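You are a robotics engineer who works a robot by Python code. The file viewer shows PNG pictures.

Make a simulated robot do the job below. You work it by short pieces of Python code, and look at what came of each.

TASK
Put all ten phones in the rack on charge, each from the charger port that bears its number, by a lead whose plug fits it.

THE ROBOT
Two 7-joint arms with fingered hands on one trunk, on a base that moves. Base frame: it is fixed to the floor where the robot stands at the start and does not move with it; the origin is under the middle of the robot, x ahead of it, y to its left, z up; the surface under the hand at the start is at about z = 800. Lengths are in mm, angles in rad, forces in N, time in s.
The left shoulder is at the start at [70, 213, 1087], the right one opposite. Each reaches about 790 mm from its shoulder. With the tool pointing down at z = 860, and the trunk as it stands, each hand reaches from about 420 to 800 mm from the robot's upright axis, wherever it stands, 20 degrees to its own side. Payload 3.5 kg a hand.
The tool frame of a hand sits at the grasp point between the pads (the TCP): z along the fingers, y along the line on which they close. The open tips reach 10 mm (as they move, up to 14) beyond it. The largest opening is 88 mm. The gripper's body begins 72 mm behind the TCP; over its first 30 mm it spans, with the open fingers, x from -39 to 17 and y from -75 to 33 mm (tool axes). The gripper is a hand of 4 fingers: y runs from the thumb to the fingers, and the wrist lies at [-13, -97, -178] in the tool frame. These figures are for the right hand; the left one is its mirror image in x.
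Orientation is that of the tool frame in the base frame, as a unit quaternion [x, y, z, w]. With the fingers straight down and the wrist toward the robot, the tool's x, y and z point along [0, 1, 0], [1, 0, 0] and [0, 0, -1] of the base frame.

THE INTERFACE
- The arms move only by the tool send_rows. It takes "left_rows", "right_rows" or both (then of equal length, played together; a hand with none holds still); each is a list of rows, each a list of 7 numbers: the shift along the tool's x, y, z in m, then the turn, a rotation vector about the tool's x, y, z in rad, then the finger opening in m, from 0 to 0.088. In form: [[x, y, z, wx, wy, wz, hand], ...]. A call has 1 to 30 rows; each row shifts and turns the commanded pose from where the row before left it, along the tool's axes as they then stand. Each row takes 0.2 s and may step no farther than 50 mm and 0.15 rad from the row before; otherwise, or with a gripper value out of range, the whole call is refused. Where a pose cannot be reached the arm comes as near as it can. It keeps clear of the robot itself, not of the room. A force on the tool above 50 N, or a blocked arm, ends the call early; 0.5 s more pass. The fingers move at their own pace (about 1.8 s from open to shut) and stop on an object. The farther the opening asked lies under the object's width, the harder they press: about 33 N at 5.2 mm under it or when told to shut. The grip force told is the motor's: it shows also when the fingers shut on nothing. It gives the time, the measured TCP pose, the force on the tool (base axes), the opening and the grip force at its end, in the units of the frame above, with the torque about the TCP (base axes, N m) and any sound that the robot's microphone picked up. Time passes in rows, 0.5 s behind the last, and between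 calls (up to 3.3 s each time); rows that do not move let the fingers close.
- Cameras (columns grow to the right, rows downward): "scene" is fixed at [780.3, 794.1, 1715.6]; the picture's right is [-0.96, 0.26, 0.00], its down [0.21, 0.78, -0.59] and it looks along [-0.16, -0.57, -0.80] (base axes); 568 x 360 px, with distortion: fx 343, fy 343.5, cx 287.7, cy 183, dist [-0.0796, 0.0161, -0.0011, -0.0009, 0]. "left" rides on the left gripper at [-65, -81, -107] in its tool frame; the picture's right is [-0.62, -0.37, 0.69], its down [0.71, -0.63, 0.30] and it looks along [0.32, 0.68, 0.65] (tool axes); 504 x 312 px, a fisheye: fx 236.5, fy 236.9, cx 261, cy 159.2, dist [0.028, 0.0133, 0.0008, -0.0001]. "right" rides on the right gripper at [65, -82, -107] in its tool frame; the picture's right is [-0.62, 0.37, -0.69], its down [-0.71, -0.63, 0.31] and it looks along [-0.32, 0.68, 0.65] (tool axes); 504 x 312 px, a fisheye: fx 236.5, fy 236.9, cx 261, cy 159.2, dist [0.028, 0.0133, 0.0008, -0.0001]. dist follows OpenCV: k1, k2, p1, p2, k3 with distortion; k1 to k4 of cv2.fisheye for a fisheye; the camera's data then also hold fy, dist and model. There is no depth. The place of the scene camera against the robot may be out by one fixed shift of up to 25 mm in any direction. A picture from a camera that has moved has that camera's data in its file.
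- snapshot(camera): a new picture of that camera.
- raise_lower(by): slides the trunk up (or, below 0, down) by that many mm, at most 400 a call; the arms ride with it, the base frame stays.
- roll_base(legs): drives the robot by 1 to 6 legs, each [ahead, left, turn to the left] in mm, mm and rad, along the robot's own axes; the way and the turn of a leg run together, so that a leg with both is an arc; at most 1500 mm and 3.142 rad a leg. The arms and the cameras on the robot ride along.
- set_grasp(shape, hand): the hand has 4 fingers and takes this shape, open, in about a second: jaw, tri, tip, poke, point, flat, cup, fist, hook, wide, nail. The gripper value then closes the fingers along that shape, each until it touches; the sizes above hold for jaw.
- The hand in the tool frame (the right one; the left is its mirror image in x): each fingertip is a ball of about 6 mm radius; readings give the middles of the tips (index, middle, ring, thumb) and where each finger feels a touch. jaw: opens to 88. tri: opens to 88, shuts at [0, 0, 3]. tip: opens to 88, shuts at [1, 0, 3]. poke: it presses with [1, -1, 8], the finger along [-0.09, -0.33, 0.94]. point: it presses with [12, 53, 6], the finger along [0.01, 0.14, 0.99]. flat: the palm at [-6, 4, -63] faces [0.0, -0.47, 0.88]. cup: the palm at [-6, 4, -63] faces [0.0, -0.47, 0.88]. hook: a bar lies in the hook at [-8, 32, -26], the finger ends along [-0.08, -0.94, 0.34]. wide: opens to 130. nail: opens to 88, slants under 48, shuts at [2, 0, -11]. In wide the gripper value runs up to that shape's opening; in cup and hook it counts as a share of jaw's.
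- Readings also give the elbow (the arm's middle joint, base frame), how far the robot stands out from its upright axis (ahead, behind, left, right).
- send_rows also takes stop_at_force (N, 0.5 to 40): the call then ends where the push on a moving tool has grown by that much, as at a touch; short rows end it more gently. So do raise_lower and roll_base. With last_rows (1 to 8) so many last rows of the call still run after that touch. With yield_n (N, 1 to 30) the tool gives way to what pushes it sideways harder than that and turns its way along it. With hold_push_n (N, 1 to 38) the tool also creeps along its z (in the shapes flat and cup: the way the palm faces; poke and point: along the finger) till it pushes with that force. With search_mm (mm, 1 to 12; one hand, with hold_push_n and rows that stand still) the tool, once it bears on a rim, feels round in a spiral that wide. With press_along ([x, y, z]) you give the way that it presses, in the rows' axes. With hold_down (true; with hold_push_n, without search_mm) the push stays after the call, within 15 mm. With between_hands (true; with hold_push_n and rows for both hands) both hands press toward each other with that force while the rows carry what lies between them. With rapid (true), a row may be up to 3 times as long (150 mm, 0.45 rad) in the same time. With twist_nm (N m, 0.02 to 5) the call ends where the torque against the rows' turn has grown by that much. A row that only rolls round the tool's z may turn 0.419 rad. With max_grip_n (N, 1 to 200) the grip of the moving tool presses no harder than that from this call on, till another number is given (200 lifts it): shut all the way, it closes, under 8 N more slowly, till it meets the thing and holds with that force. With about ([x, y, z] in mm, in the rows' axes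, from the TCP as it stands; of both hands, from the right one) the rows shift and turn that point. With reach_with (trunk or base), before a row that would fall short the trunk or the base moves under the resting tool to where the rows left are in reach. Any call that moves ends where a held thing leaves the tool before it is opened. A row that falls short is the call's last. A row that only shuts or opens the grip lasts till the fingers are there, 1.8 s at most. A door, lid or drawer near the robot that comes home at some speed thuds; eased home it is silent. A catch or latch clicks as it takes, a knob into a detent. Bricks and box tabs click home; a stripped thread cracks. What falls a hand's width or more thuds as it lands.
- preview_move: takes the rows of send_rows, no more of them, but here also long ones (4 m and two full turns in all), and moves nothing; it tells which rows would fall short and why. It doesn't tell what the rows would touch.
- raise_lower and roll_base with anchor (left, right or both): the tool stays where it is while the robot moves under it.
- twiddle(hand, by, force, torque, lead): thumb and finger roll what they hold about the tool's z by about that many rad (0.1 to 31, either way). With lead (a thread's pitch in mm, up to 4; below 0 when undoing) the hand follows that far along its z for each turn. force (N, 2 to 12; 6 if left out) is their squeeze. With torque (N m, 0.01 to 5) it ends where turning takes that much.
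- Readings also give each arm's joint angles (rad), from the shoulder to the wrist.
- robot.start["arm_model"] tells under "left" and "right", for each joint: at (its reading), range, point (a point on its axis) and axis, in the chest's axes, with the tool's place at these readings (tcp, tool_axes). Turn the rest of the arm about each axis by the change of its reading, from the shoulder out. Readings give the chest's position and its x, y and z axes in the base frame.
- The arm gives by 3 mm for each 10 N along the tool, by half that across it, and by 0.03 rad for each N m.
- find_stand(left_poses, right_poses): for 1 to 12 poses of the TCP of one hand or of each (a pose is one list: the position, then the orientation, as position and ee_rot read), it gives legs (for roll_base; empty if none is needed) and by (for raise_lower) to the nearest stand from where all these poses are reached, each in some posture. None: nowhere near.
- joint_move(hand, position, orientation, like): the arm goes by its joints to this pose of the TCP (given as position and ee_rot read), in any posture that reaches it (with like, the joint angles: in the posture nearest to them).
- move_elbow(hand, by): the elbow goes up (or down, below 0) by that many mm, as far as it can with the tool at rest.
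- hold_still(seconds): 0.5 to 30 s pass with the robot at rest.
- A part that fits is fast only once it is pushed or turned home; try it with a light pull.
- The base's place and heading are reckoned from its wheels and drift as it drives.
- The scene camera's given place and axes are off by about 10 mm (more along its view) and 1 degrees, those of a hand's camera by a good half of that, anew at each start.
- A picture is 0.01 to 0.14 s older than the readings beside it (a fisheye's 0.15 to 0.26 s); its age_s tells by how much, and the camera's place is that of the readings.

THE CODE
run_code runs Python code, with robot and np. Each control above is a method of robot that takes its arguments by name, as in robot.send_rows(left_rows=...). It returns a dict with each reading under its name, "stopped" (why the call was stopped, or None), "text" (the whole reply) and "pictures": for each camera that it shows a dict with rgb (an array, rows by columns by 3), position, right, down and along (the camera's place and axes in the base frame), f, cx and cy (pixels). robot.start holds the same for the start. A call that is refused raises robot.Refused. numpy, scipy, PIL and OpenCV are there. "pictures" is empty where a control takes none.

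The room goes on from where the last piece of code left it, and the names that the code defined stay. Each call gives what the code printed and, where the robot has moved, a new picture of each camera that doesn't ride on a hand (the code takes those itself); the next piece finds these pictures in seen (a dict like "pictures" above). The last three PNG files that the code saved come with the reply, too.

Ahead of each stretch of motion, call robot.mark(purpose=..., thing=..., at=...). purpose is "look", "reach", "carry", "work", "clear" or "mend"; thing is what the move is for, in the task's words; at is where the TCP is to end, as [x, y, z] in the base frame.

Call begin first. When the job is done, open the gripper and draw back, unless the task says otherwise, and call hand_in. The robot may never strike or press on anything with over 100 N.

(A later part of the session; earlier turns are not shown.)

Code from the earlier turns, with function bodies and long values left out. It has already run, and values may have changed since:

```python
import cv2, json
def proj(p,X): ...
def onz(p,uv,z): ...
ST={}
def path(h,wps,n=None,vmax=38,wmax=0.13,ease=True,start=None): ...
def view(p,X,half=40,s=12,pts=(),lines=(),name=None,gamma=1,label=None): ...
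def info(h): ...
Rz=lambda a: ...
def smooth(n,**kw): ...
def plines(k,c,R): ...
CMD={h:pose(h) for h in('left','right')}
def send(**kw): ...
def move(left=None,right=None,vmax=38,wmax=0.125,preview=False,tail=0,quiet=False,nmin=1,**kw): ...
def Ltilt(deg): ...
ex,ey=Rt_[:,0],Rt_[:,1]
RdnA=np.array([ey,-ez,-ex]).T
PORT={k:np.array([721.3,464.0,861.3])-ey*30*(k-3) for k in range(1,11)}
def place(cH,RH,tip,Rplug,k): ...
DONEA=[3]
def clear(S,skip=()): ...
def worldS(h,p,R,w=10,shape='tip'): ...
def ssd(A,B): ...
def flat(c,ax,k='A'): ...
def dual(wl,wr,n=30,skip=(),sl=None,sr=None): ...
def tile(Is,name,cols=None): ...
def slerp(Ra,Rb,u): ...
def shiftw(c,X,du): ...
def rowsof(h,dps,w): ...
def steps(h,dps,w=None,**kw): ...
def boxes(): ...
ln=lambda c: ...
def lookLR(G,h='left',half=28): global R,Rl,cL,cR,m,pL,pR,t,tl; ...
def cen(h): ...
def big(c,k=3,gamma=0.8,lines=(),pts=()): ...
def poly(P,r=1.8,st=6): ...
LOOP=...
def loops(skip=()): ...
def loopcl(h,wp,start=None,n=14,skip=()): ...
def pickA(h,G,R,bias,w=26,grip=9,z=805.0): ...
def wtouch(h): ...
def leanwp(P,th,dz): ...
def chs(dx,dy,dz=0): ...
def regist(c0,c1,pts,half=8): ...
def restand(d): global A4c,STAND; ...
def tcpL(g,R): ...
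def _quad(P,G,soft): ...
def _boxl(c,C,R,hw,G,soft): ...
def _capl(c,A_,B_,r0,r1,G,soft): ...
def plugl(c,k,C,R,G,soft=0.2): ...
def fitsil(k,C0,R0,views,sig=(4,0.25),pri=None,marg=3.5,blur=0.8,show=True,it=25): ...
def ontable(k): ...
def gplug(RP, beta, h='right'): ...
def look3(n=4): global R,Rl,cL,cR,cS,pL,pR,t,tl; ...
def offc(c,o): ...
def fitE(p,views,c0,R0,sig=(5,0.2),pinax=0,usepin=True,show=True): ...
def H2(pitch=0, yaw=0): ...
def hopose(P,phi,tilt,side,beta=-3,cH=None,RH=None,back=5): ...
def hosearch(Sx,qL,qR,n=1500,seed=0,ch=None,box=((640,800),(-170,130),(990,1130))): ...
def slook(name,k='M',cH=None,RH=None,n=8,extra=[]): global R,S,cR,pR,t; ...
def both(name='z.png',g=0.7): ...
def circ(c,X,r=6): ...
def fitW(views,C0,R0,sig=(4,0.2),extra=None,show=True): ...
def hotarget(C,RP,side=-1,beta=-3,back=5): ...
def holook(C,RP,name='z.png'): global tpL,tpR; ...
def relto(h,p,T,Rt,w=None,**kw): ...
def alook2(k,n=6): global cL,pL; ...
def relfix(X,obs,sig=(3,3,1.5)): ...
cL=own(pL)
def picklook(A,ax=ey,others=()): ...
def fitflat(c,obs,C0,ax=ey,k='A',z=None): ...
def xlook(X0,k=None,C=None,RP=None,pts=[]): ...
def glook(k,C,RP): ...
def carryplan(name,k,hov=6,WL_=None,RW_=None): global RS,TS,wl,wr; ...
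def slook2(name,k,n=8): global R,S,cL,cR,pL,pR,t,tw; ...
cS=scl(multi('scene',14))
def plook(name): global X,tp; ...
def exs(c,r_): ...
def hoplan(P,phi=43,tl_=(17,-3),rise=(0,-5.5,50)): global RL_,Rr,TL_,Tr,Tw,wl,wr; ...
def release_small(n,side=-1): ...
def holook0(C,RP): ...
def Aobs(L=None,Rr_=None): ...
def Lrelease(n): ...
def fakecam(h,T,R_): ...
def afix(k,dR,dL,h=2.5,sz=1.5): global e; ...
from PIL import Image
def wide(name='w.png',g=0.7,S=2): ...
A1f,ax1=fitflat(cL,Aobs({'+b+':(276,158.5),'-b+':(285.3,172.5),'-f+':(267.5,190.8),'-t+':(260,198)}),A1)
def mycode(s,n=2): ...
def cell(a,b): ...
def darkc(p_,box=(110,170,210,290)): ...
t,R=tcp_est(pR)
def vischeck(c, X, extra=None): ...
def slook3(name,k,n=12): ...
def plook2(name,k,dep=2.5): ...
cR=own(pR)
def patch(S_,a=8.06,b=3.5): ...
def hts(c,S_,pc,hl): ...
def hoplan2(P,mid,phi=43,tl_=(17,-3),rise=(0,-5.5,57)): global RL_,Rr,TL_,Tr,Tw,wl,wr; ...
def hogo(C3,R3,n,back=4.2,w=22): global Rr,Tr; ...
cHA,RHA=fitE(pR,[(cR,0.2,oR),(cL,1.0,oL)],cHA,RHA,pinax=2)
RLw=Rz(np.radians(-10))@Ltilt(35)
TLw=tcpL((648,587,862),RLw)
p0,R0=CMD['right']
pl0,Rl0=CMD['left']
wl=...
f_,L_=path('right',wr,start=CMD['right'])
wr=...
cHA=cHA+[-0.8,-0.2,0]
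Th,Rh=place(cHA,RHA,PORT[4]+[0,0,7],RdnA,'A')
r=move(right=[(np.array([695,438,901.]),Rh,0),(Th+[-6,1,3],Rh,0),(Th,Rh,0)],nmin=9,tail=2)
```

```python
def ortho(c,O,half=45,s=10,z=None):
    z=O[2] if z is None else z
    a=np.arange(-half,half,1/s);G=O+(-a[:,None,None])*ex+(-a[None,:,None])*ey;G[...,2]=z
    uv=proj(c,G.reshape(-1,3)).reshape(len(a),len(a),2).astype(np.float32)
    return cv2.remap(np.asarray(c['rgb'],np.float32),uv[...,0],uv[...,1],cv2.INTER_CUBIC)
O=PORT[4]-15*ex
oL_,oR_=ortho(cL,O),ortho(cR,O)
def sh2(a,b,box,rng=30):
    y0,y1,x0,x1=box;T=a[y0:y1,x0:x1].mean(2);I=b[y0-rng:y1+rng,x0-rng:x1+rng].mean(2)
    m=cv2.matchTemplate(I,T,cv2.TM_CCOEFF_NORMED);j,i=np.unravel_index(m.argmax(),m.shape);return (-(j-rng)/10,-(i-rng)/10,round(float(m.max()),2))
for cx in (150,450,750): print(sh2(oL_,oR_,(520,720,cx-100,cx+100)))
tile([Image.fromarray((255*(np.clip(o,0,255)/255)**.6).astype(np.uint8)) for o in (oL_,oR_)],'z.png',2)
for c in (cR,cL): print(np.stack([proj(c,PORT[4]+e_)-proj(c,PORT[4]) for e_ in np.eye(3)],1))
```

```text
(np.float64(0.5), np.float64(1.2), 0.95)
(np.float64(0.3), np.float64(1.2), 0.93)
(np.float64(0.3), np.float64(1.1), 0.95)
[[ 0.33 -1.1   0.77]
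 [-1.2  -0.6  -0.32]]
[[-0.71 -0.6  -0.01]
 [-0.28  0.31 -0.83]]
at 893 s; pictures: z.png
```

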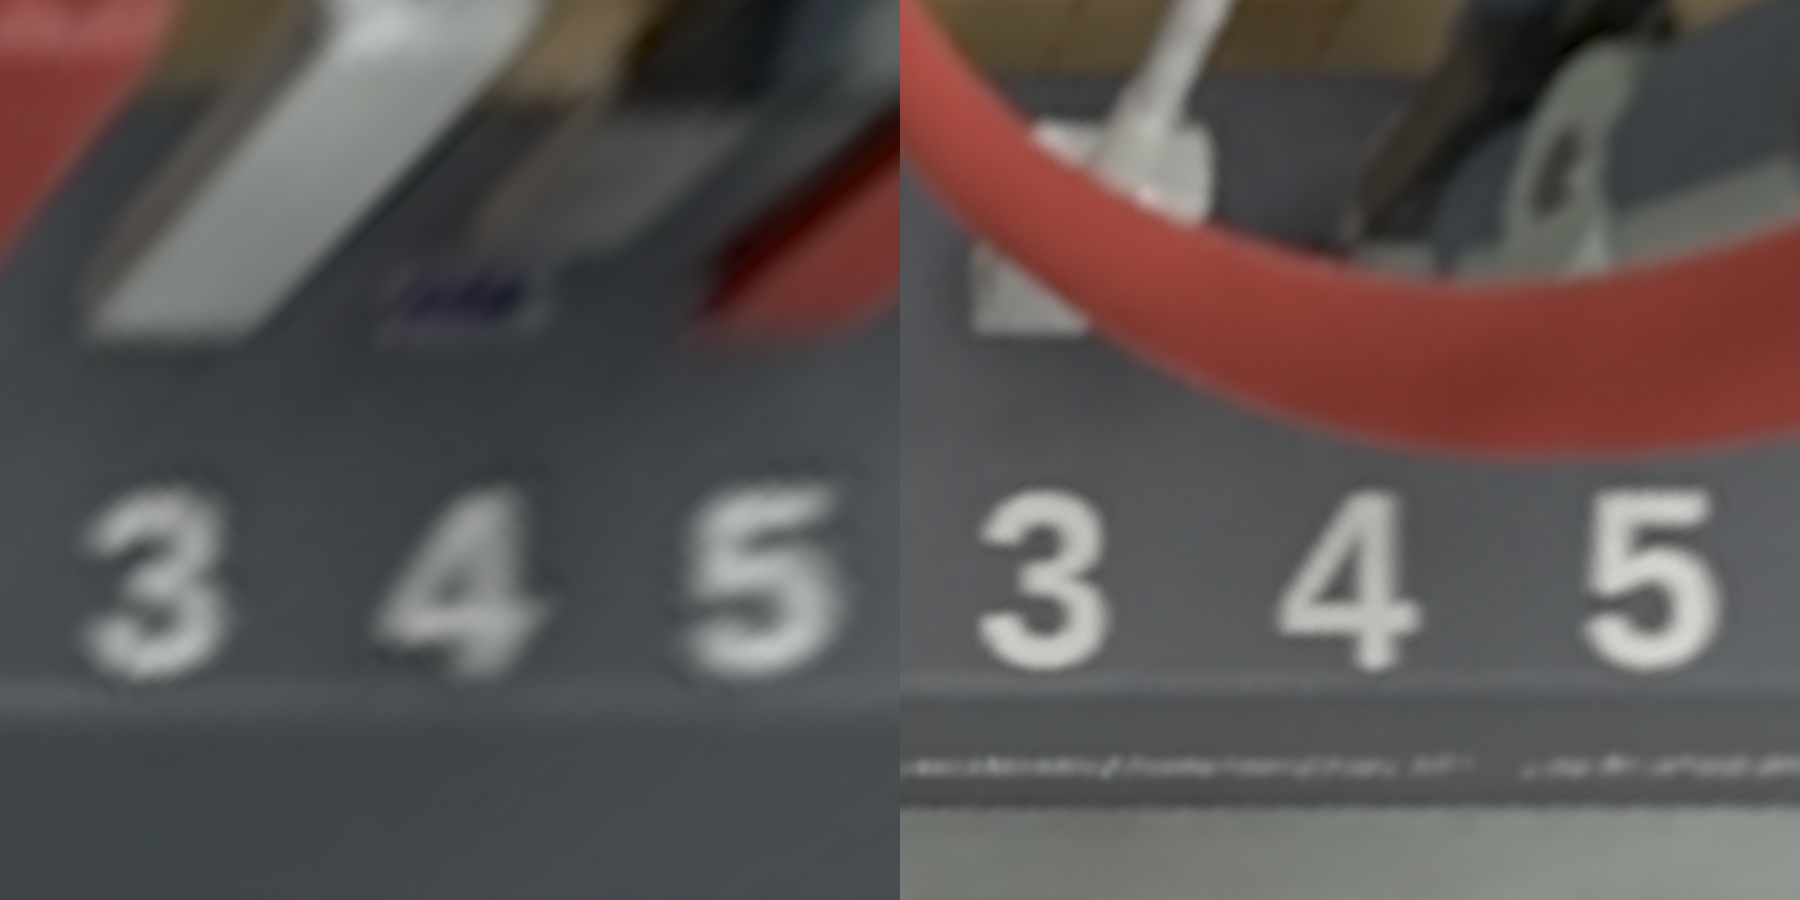

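```python
e=afix(4,(0,0),(-0.25,1.6),sz=1.2)
robot.mark(purpose='work',thing='large plug into charger port 4',at=(Th-[0,0,16]).round().tolist())
r=steps('right',[[-e[0]/2,-e[1]/2,-(e[2]-1.2)/2]]*2+[[0,0,0]]*2,0);alook2(4,8)
```

```text
fix [ 1.  -1.  -2.1] sd [0.5 0.5 0.7] res [-0.5 -0.   0.3 -1.2]
e [ 0.6 -1.2  4.7]
t 893.5 stopped=None
 right p=[721.2, 433.3, 888.6] F=[-0.09, 0.07, -0.22] w=0.6 g=8.8 q=[ 2.07 -0.04  0.53  1.56  0.64  0.18  0.29]
   touch [[0.3, 3.0, 4.4], None, None, [-0.1, -4.4, 2.5]]
  tips [[1.1, 6.1, 4.4], [-1.9, -9.0, 2.4]] mid [719.9 433.5 885.1] touch [[0.3, 3.0, 4.4], None, None, [-0.1, -4.4, 2.5]]
tip-port [-1.1  0.4  3.4] rot [0.  0.3 0.2]
at 894 s; pictures: scene, z.png
```

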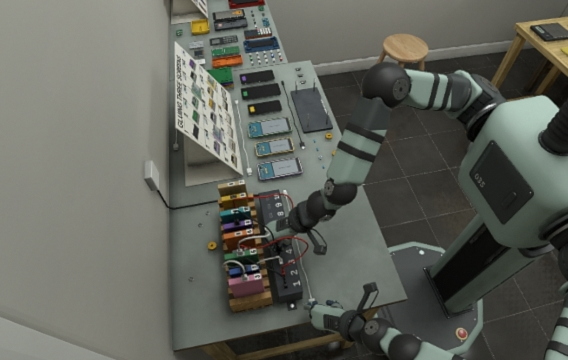

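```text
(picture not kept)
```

```python
r=steps('right',[[0,0,-1.5]]*7,0,stop_at_force=3,max_grip_n=9);print(r.get('heard'));alook2(4,8)
```

```text
t 894.9 stopped=stopped in row 5 (right hand): the force on the tool changed by as much as was asked; the commanded pose now lies on the row's line, as far along as the tool got
 right p=[721.0, 432.8, 884.0] F=[0.0, 0.5, 0.0] w=0.6 g=9.1 q=[ 2.06 -0.04  0.53  1.56  0.64  0.18  0.29]
   touch [[0.9, 2.8, 3.9], None, None, [-1.3, -5.3, 3.1]]
  tips [[1.1, 6.1, 4.4], [-1.9, -9.0, 2.4]] mid [719.7 433.  880.5] touch [[0.9, 2.8, 3.9], None, None, [-1.3, -5.3, 3.1]]
None
tip-port [-1.3  0.6 -0.2] rot [0.  0.3 0.3]
at 895 s; pictures: scene, z.png
```

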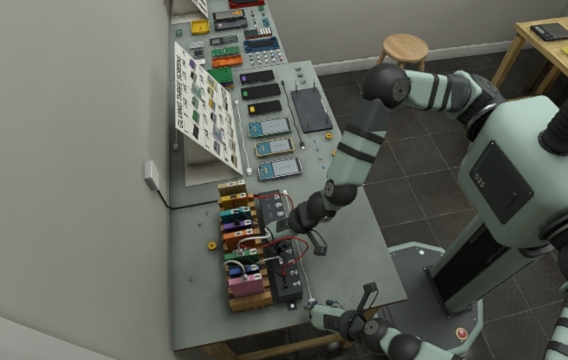

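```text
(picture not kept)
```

```python
r=steps('right',[[0,0,-2]]*3+[[0,0,0]]*2,0,max_grip_n=9);print(r.get('heard'));alook2(4,8)
```

```text
t 896.0 stopped=None
 right p=[723.1, 434.9, 883.2] F=[-0.85, 0.56, 6.54] w=0.7 g=8.9 q=[ 2.05 -0.04  0.52  1.55  0.63  0.19  0.29]
   touch [[1.1, 2.2, 2.8], None, None, [-0.6, -4.9, 2.7]]
  tips [[0.9, 5.1, 3.8], [-1.9, -9.0, 2.4]] mid [721.3 435.1 880. ] touch [[1.1, 2.2, 2.8], None, None, [-0.6, -4.9, 2.7]]
None
tip-port [-0.4  1.  -2.4] rot [0.1 0.1 0.2]
at 896 s; pictures: scene, z.png
```

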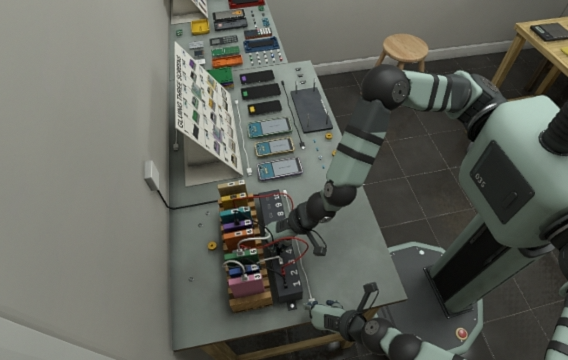

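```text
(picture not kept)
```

```python
r=steps('right',[[-0.2,-0.1,-2]]*4+[[0,0,0]]*2,0,max_grip_n=12);print(r.get('heard'));alook2(4,8)
```

```text
t 897.4 stopped=None
 right p=[722.1, 433.7, 876.5] F=[-1.03, 0.32, 10.56] w=0.5 g=12.3 q=[ 2.03 -0.05  0.52  1.54  0.63  0.2   0.3 ]
   touch [[0.6, 2.7, 4.6], None, None, [-0.7, -5.4, 2.9]]
 heard: snap
  tips [[2.7, 6.0, 4.1], [-1.5, -7.6, 1.8]] mid [721.7 434.7 873.6] touch [[0.6, 2.7, 4.6], None, None, [-0.7, -5.4, 2.9]]
snap
tip-port [-0.8  0.5 -7.8] rot [ 0.2 -0.1  0.1]
at 897 s; pictures: scene, z.png
```

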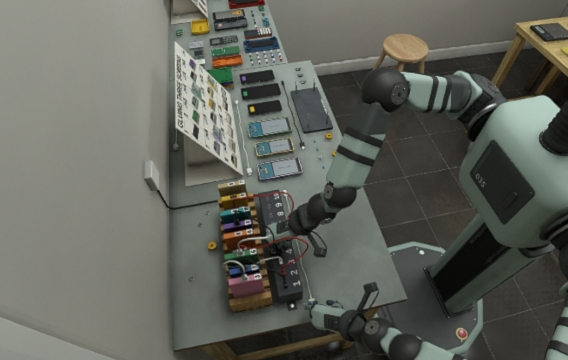

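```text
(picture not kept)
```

```python
DONEA.append(4)
A=A1f.copy()
for ti in (0,8):
  for dx in (0,-8,-15):
    R_=Ltilt(ti);T_=tcpL(np.r_[(A+3.5*ey+dx*ex)[:2],806],R_);S_=worldS('left',T_,R_,19,'nail');low=S_[S_[:,2]-S_[:,3]<806]
    print(ti,dx,clear(S_,('table',)),'low spheres x',low[:,0].max().round(),(low[:,0]+low[:,3]).max().round())
look3(4);tab=onz(cL,(263,167),802);print(tab)
tile([view(cL,(272,185),45,20,gamma=0.7,lines=plines('A',*flat(A,ey)))],'z.png',1);tile([view(cS,(300,300),22,30,gamma=0.7),view(cR,(50,150),60,11,gamma=0.7)],'s.png',1)
```

```text
0 0 (np.float64(4.1), 'charger') low spheres x 689.0 695.0
0 -8 (np.float64(4.9), 'charger') low spheres x 681.0 687.0
0 -15 (np.float64(6.8), 'charger') low spheres x 674.0 680.0
8 0 (np.float64(9.3), 'charger') low spheres x 689.0 695.0
8 -8 (np.float64(9.3), 'charger') low spheres x 681.0 687.0
8 -15 (np.float64(9.4), 'charger') low spheres x 674.0 680.0
[717.16 554.65 802.  ]
at 897 s; pictures: z.png, s.png
```

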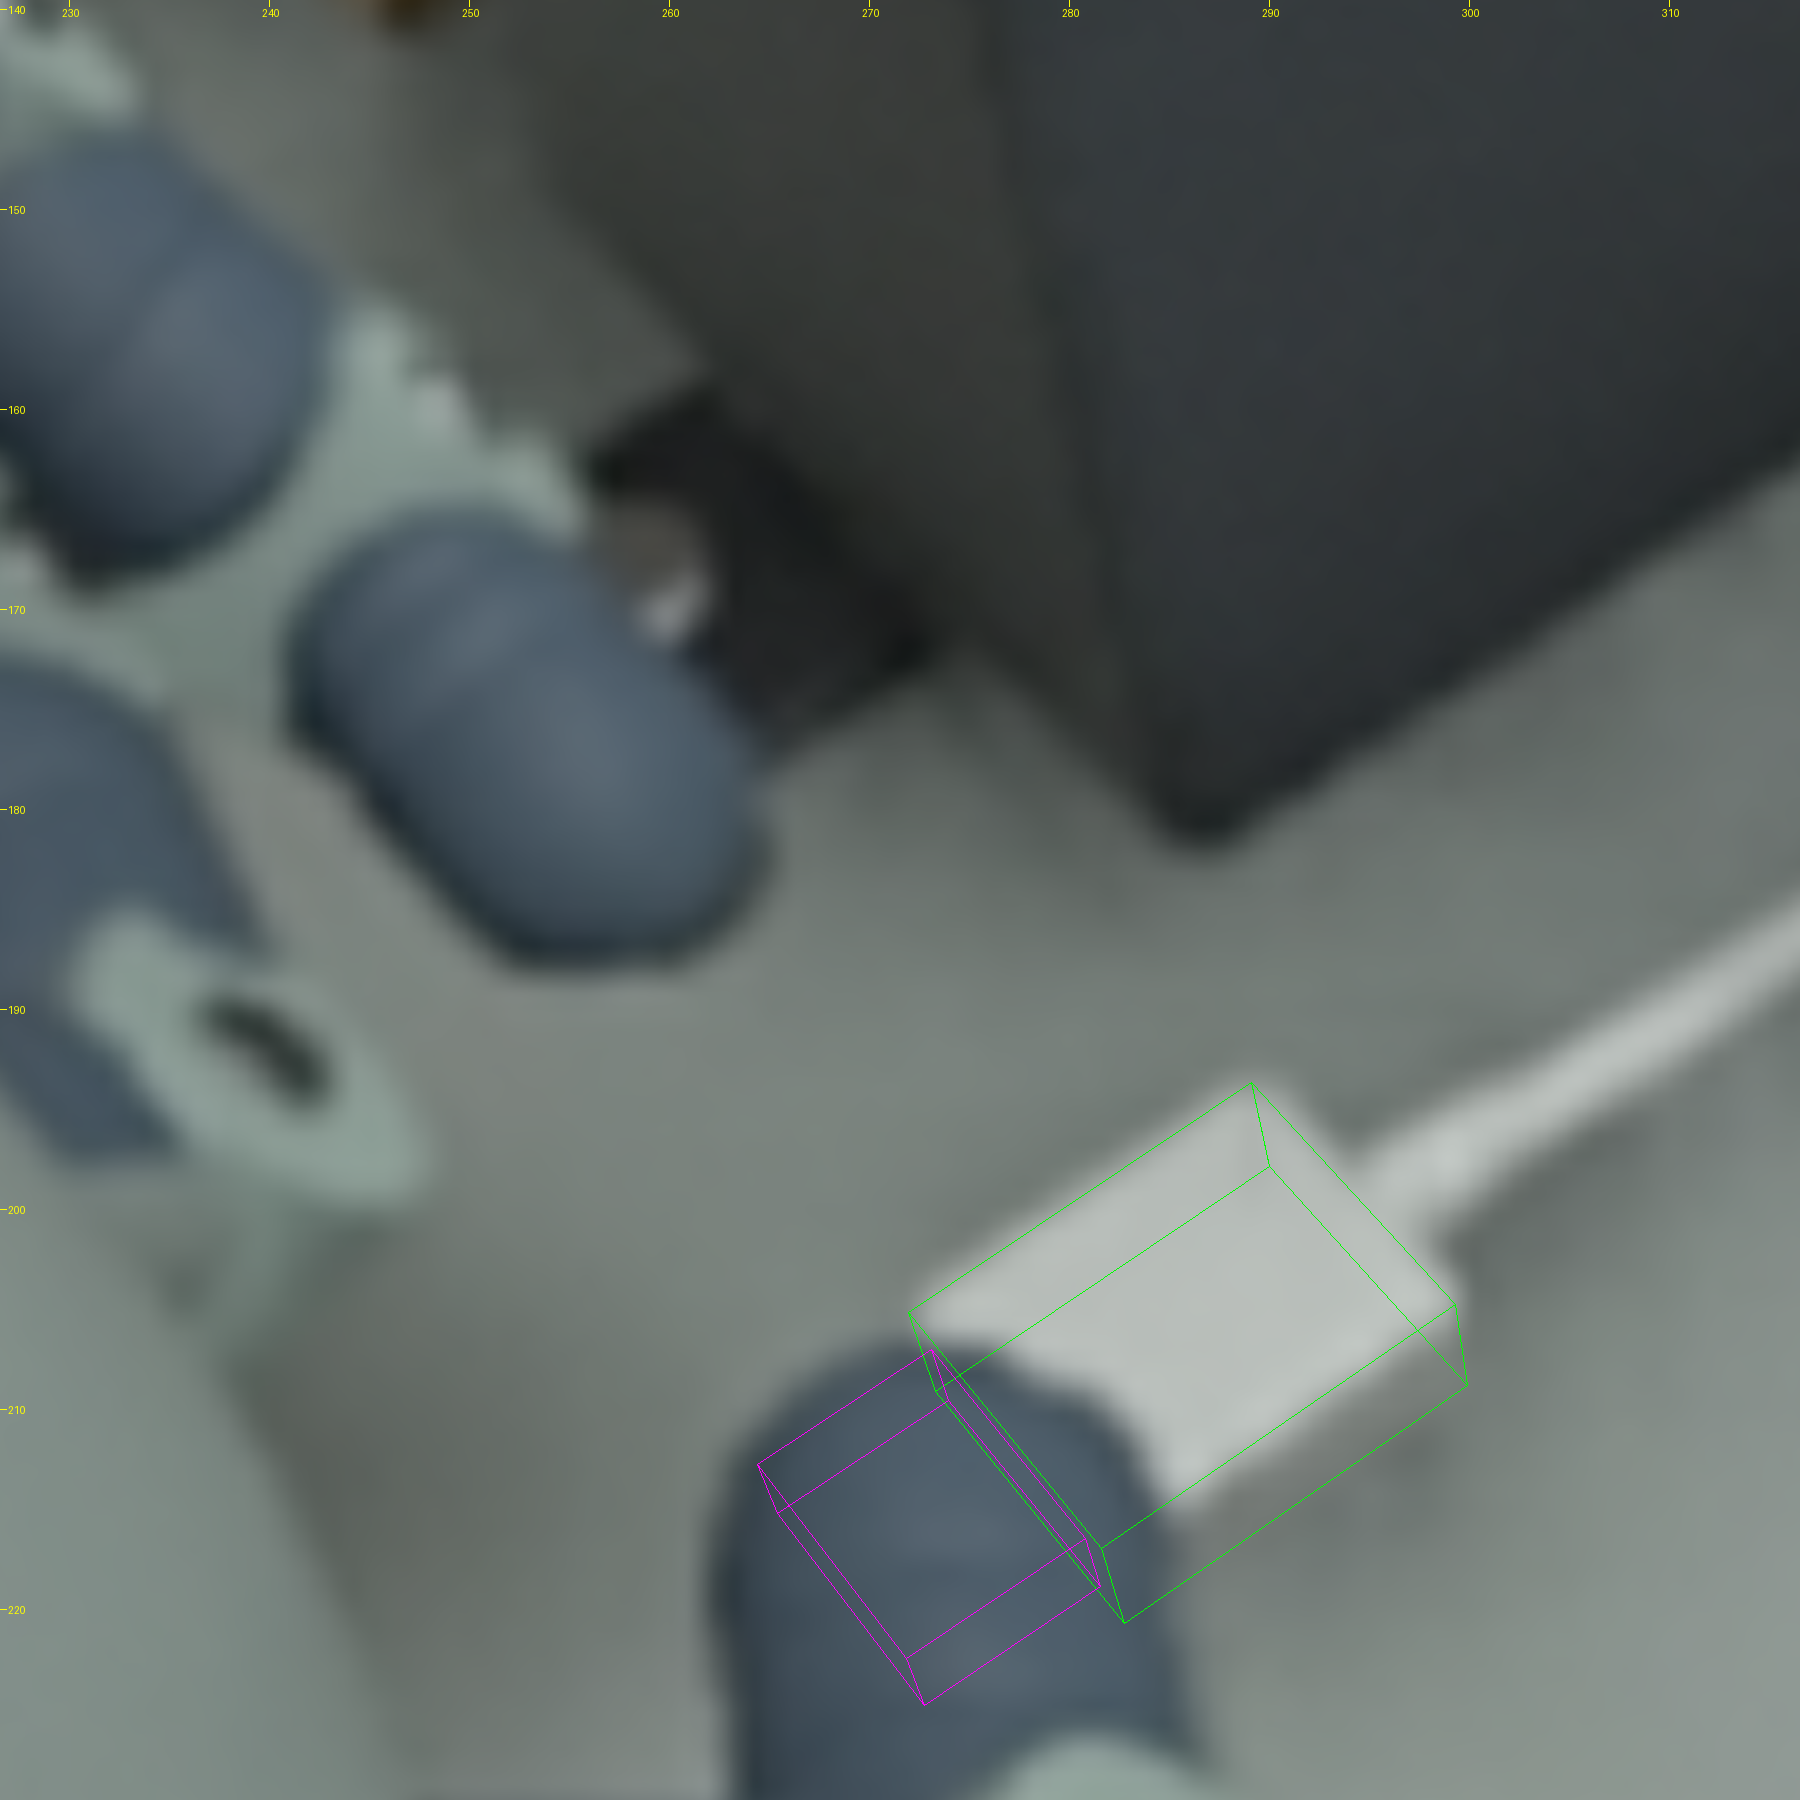

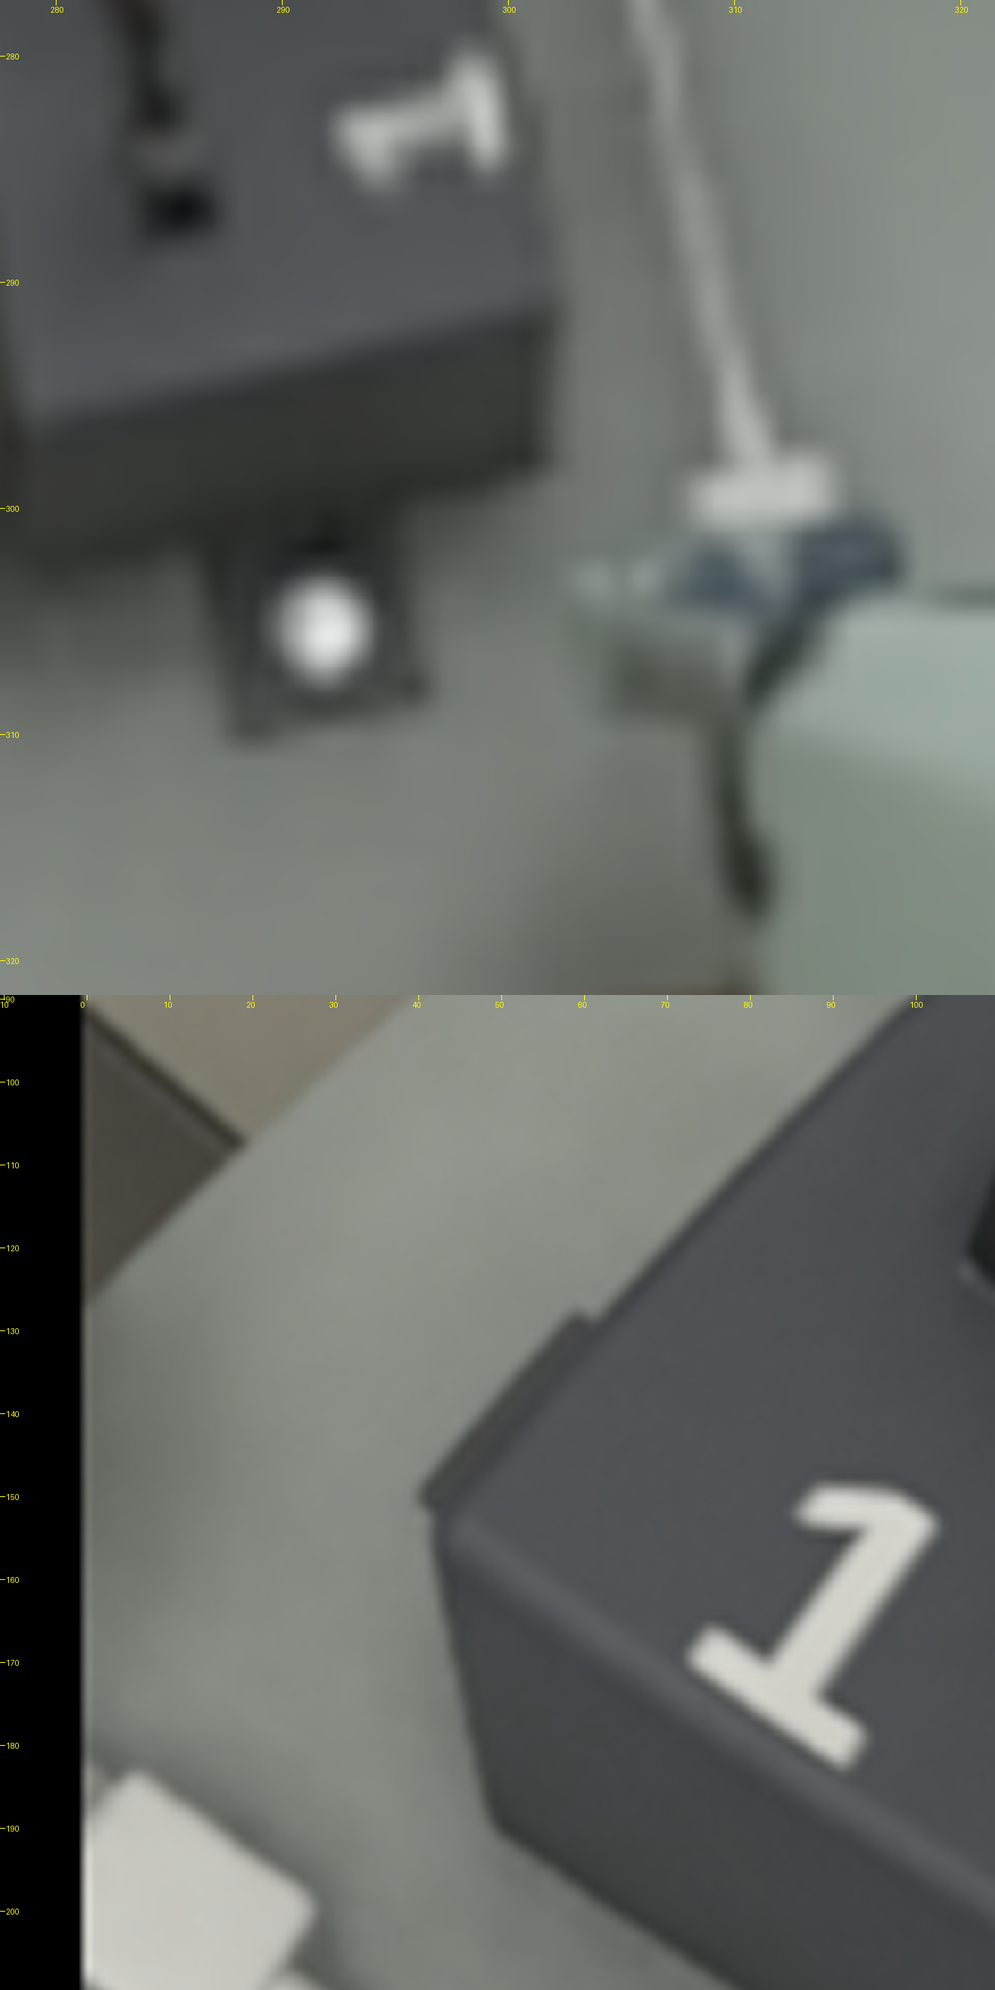

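```python
import inspect
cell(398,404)
look3(4);wide()
print(CMD,ST['right_contact_force'])
```

```text
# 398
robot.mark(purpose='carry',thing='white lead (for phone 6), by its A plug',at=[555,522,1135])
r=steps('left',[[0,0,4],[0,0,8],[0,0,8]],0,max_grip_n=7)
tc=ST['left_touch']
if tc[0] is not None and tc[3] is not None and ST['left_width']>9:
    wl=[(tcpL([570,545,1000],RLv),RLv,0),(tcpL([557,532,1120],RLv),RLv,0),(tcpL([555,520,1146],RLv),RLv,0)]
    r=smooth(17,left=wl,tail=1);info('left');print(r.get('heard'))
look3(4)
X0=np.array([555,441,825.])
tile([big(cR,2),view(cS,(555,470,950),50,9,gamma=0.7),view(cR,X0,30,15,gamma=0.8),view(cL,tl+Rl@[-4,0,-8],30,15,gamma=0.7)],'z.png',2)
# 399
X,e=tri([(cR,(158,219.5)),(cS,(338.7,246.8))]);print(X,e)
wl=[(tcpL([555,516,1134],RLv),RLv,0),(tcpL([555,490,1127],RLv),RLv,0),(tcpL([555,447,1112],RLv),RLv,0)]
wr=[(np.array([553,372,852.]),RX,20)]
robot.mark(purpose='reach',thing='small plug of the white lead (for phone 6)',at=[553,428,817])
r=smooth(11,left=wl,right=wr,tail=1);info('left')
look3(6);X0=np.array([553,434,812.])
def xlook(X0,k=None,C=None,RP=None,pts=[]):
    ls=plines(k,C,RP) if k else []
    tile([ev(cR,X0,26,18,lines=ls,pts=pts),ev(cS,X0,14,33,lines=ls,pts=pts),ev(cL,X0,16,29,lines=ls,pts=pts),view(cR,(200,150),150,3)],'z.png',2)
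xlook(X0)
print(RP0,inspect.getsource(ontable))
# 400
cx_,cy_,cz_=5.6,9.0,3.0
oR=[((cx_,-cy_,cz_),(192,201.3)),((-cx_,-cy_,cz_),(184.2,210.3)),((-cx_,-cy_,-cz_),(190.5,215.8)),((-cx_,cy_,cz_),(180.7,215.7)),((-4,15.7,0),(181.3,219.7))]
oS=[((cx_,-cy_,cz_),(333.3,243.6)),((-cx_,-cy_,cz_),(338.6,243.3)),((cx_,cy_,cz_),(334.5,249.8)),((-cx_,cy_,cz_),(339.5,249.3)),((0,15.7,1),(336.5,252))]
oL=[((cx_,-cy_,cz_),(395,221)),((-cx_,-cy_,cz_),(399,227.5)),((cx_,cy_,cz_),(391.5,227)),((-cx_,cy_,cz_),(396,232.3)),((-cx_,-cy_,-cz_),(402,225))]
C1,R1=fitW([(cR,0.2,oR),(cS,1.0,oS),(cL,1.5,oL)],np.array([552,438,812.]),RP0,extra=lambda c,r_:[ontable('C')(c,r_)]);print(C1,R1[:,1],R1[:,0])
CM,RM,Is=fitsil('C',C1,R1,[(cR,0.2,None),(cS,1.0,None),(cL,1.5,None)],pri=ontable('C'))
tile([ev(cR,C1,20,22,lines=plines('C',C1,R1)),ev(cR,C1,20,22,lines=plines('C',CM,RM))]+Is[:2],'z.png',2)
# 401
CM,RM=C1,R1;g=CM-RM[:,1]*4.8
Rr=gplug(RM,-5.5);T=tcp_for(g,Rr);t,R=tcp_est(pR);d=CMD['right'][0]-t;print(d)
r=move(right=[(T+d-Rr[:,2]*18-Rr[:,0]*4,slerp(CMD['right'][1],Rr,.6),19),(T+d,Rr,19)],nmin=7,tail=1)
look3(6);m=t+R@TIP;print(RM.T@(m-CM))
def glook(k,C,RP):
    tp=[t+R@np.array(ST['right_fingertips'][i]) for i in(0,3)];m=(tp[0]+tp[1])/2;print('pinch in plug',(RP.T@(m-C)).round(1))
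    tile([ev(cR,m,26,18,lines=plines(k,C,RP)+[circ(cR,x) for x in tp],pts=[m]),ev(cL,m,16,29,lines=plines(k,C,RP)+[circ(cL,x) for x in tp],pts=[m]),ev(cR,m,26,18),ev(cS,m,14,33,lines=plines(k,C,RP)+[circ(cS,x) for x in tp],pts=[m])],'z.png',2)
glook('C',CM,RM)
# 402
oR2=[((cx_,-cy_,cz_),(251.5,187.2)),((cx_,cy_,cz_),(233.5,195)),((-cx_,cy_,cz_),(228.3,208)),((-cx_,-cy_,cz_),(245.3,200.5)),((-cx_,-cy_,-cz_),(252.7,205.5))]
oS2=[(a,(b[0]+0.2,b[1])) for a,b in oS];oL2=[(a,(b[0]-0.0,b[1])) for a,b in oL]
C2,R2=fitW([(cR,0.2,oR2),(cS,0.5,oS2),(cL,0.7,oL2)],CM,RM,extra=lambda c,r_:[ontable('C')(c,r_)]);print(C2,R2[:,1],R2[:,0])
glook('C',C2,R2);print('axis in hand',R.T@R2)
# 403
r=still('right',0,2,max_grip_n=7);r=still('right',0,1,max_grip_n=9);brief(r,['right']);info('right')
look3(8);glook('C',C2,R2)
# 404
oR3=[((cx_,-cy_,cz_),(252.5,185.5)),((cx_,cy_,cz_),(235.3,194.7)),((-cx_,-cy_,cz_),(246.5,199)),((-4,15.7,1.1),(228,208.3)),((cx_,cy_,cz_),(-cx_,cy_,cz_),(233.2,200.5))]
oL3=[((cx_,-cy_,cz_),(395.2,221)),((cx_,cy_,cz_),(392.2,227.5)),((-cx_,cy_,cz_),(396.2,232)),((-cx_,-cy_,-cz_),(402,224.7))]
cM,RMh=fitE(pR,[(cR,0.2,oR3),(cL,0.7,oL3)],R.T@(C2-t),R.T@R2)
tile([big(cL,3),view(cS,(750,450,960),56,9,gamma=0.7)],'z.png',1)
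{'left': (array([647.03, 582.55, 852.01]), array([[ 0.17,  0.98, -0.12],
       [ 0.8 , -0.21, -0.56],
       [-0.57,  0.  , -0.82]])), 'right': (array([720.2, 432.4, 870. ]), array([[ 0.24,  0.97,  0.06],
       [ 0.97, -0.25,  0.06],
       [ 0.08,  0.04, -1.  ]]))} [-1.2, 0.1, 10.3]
at 897 s; pictures: w.png
```

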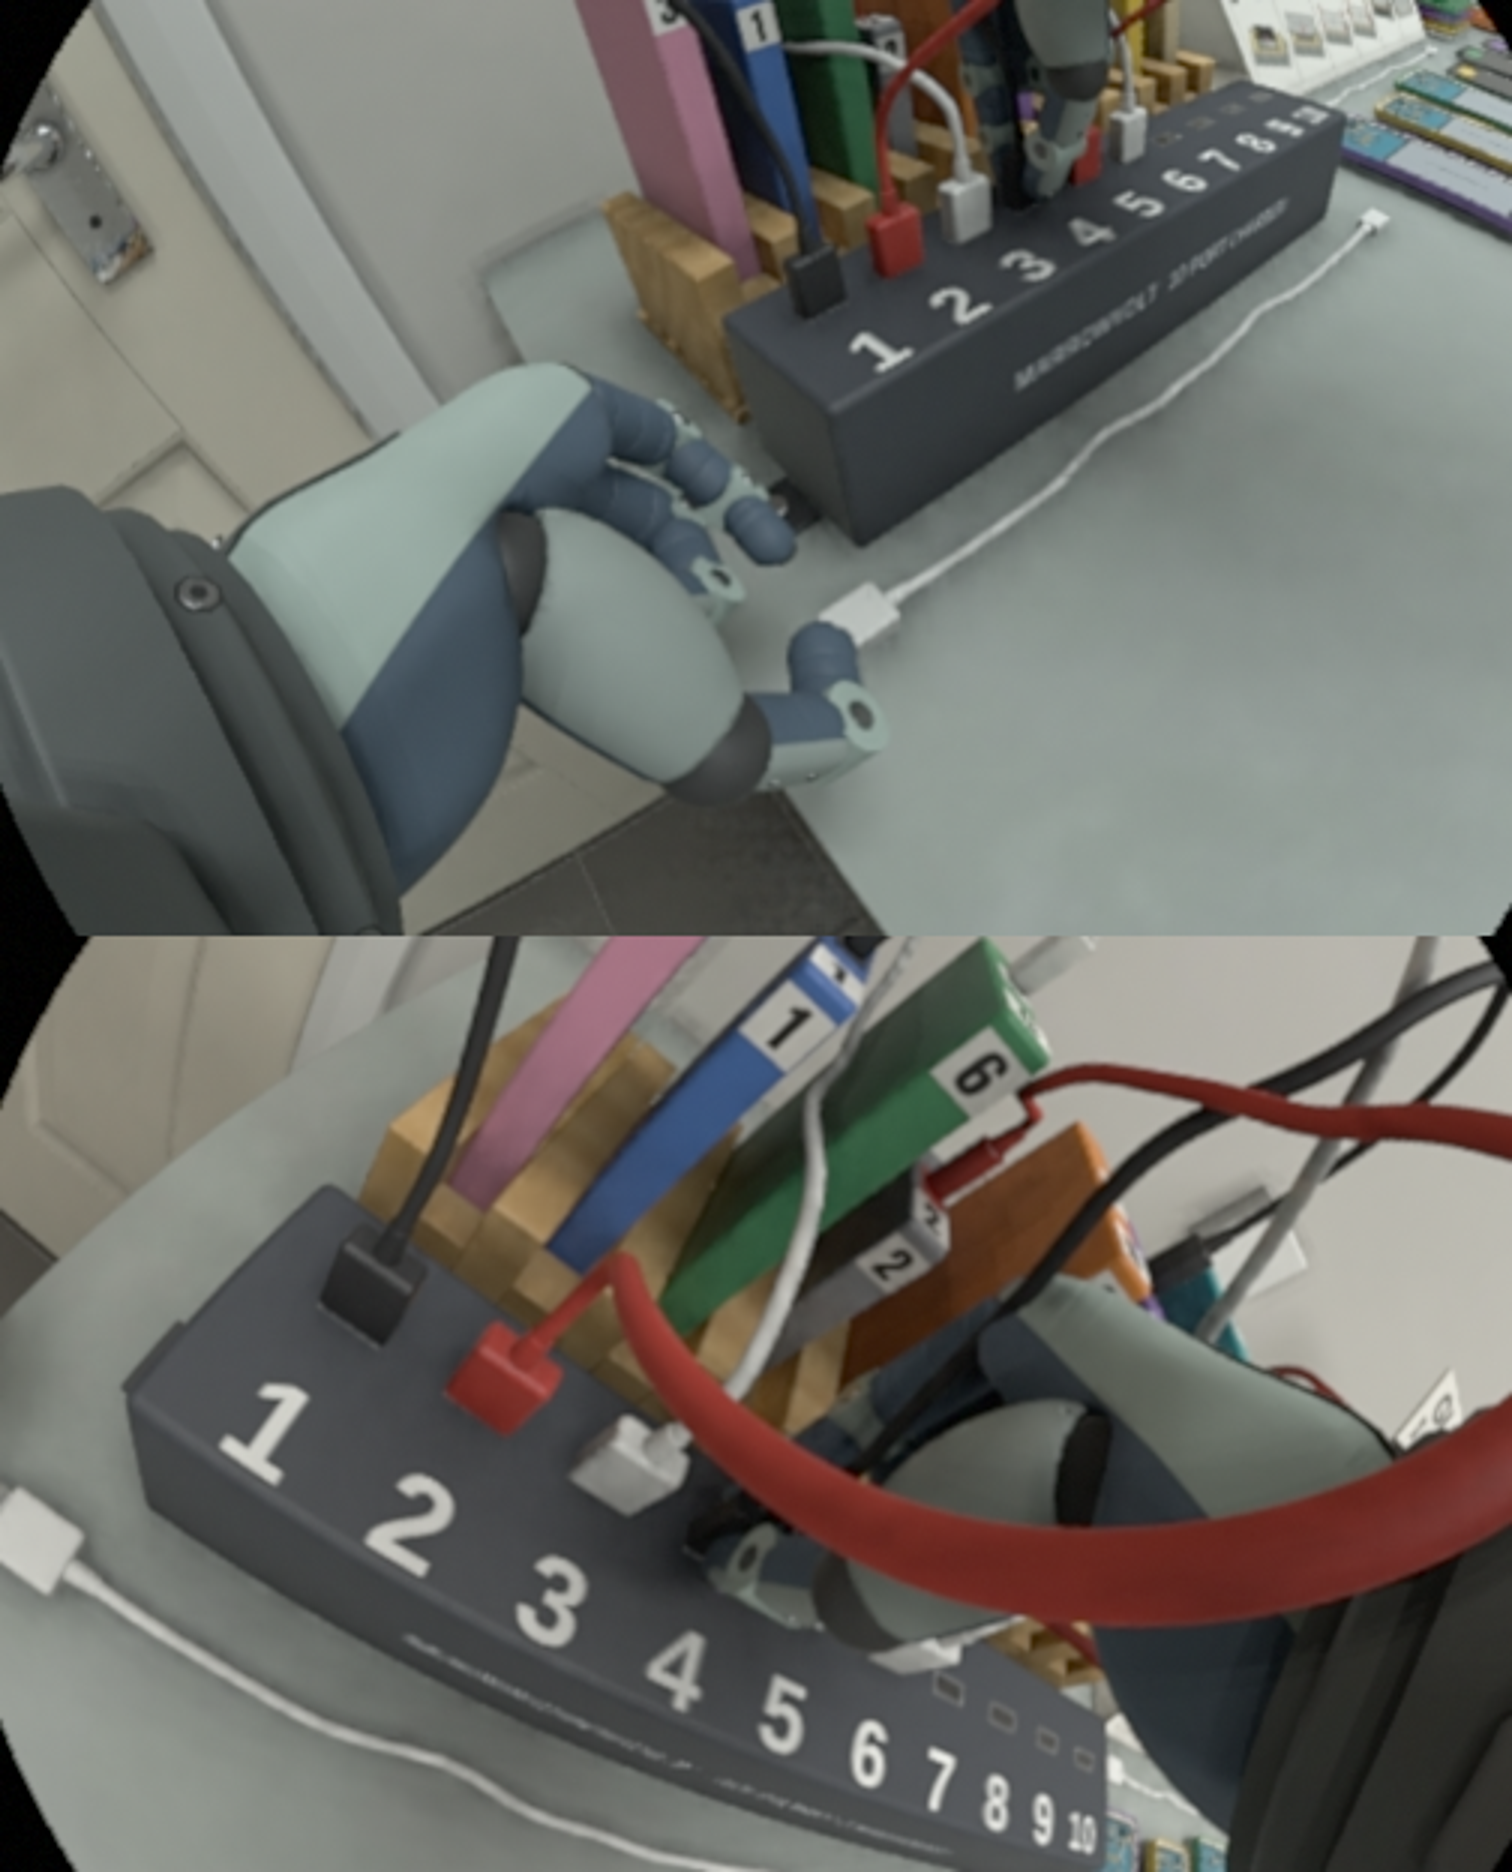

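```python
A=A1f.copy();RLv=Ltilt(0)
HV=tcpL(np.r_[(A+3.2*ey-0.8*ex)[:2],826],RLv)
p0,R0=CMD['right'];pl0,Rl0=CMD['left']
robot.mark(purpose='clear',thing='large plug in charger port 4',at=[712,428,945])
r=send(right_rows=rowsof('right',[[0,0,2.5],[0,0,2.5]],16));print(r.get('heard'),r['right_contact_force'])
p0,R0=CMD['right']
wr=[(p0+[0,0,5],R0,21),(p0+[-1,-2,30],R0,21),(p0+[-10,-5,72],R0,21)]
wl=[(pl0+(HV-pl0)*[.5,.6,.15],slerp(Rl0,RLv,.5),19),(HV+[0,0,10],RLv,19),(HV,RLv,19)]
dual(wl,wr)
r=smooth(11,left=wl,right=wr,tail=1);print(r.get('heard'))
look3();wide();picklook(A)
```

```text
None [-0.4, -0.1, 0.7]
mutual 56 at 29; dist [169. 168. 168. 169. 170. 172. 175. 179. 184. 189. 201.]
  left clear 6.0 ('charger', 1.0) ikerr 0.0 margin 0.54 [ 1.61  0.29  1.11  1.62  0.91  0.6  -0.36]
  right clear 2.8 ('A4', 0.0) ikerr 0.0 margin 0.35 [2.23 0.01 0.57 1.66 0.67 0.1  0.29]
t 901.1 stopped=None
 left p=[662.1, 570.7, 814.1] F=[-0.2, 0.0, -0.7] w=19.7 g=0.1 q=[ 1.61  0.29  1.11  1.62  0.91  0.61 -0.35]
 right p=[711.0, 426.8, 947.3] F=[-0.4, 0.0, 0.1] w=22.7 g=0.1 q=[2.24 0.01 0.56 1.67 0.67 0.1  0.3 ]
  err left [-0.8 -0.6 -1.1] [ 0.1 -0.1  0.1]
  err right [ 0.8 -0.6  0.3] [0.3 0.1 0. ]
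None
tips [array([678.6, 568.6, 823.8]), array([645.3, 569.3, 824.6])]
at 901 s; pictures: scene, w.png, z.png
```

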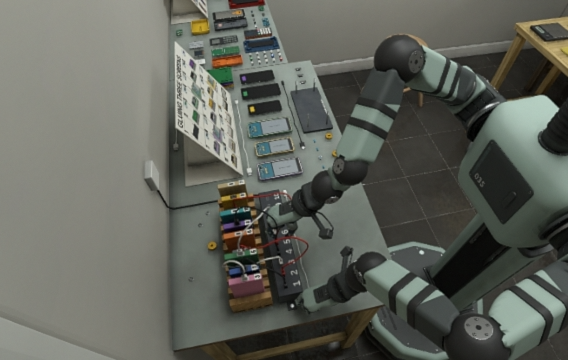

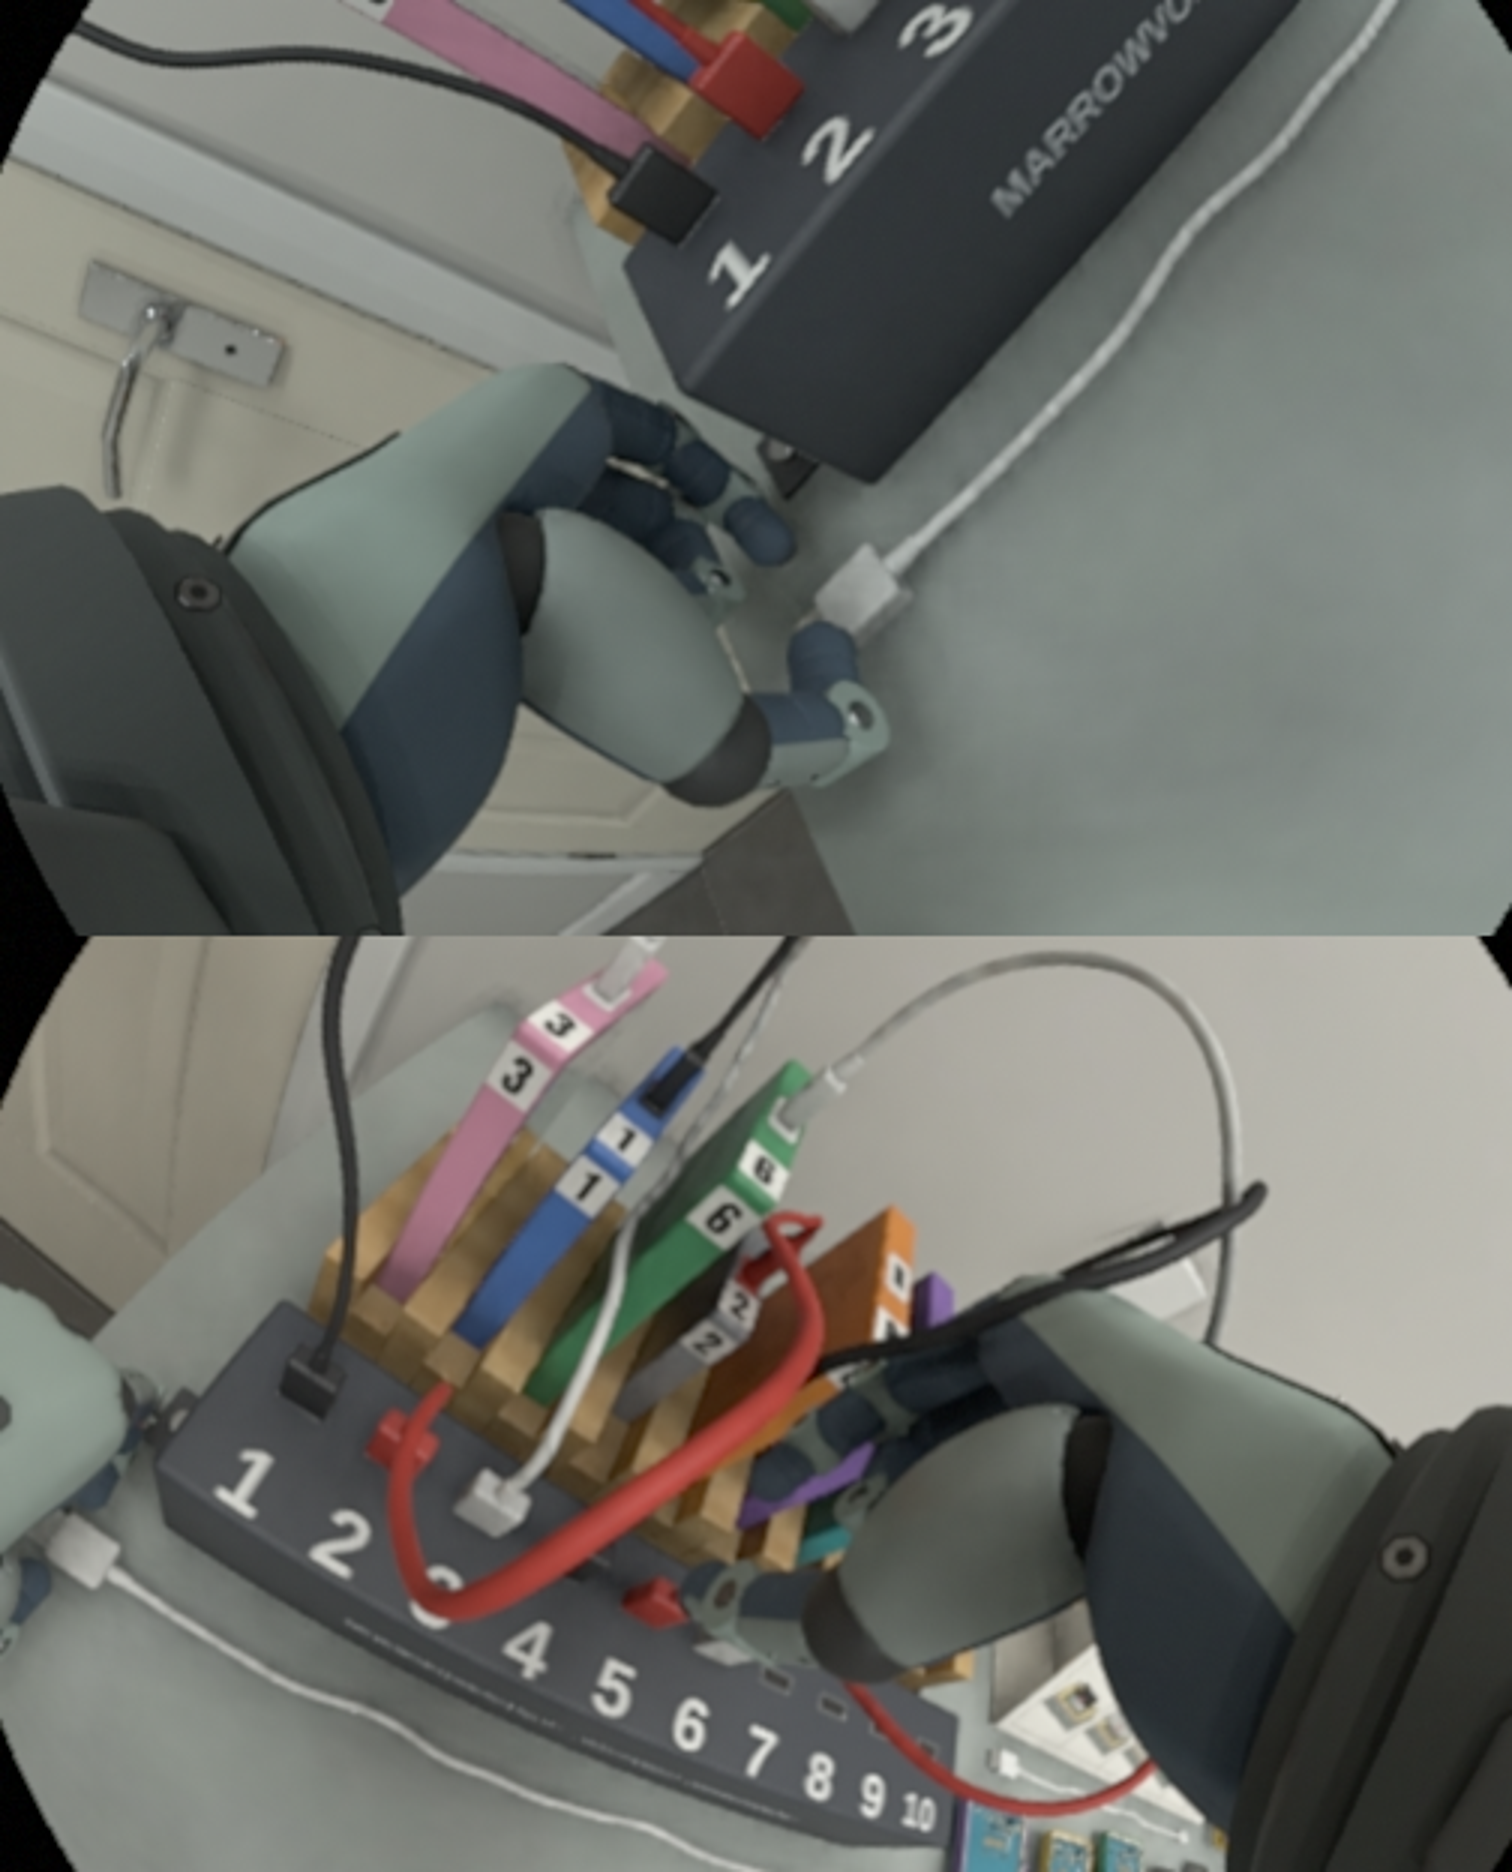

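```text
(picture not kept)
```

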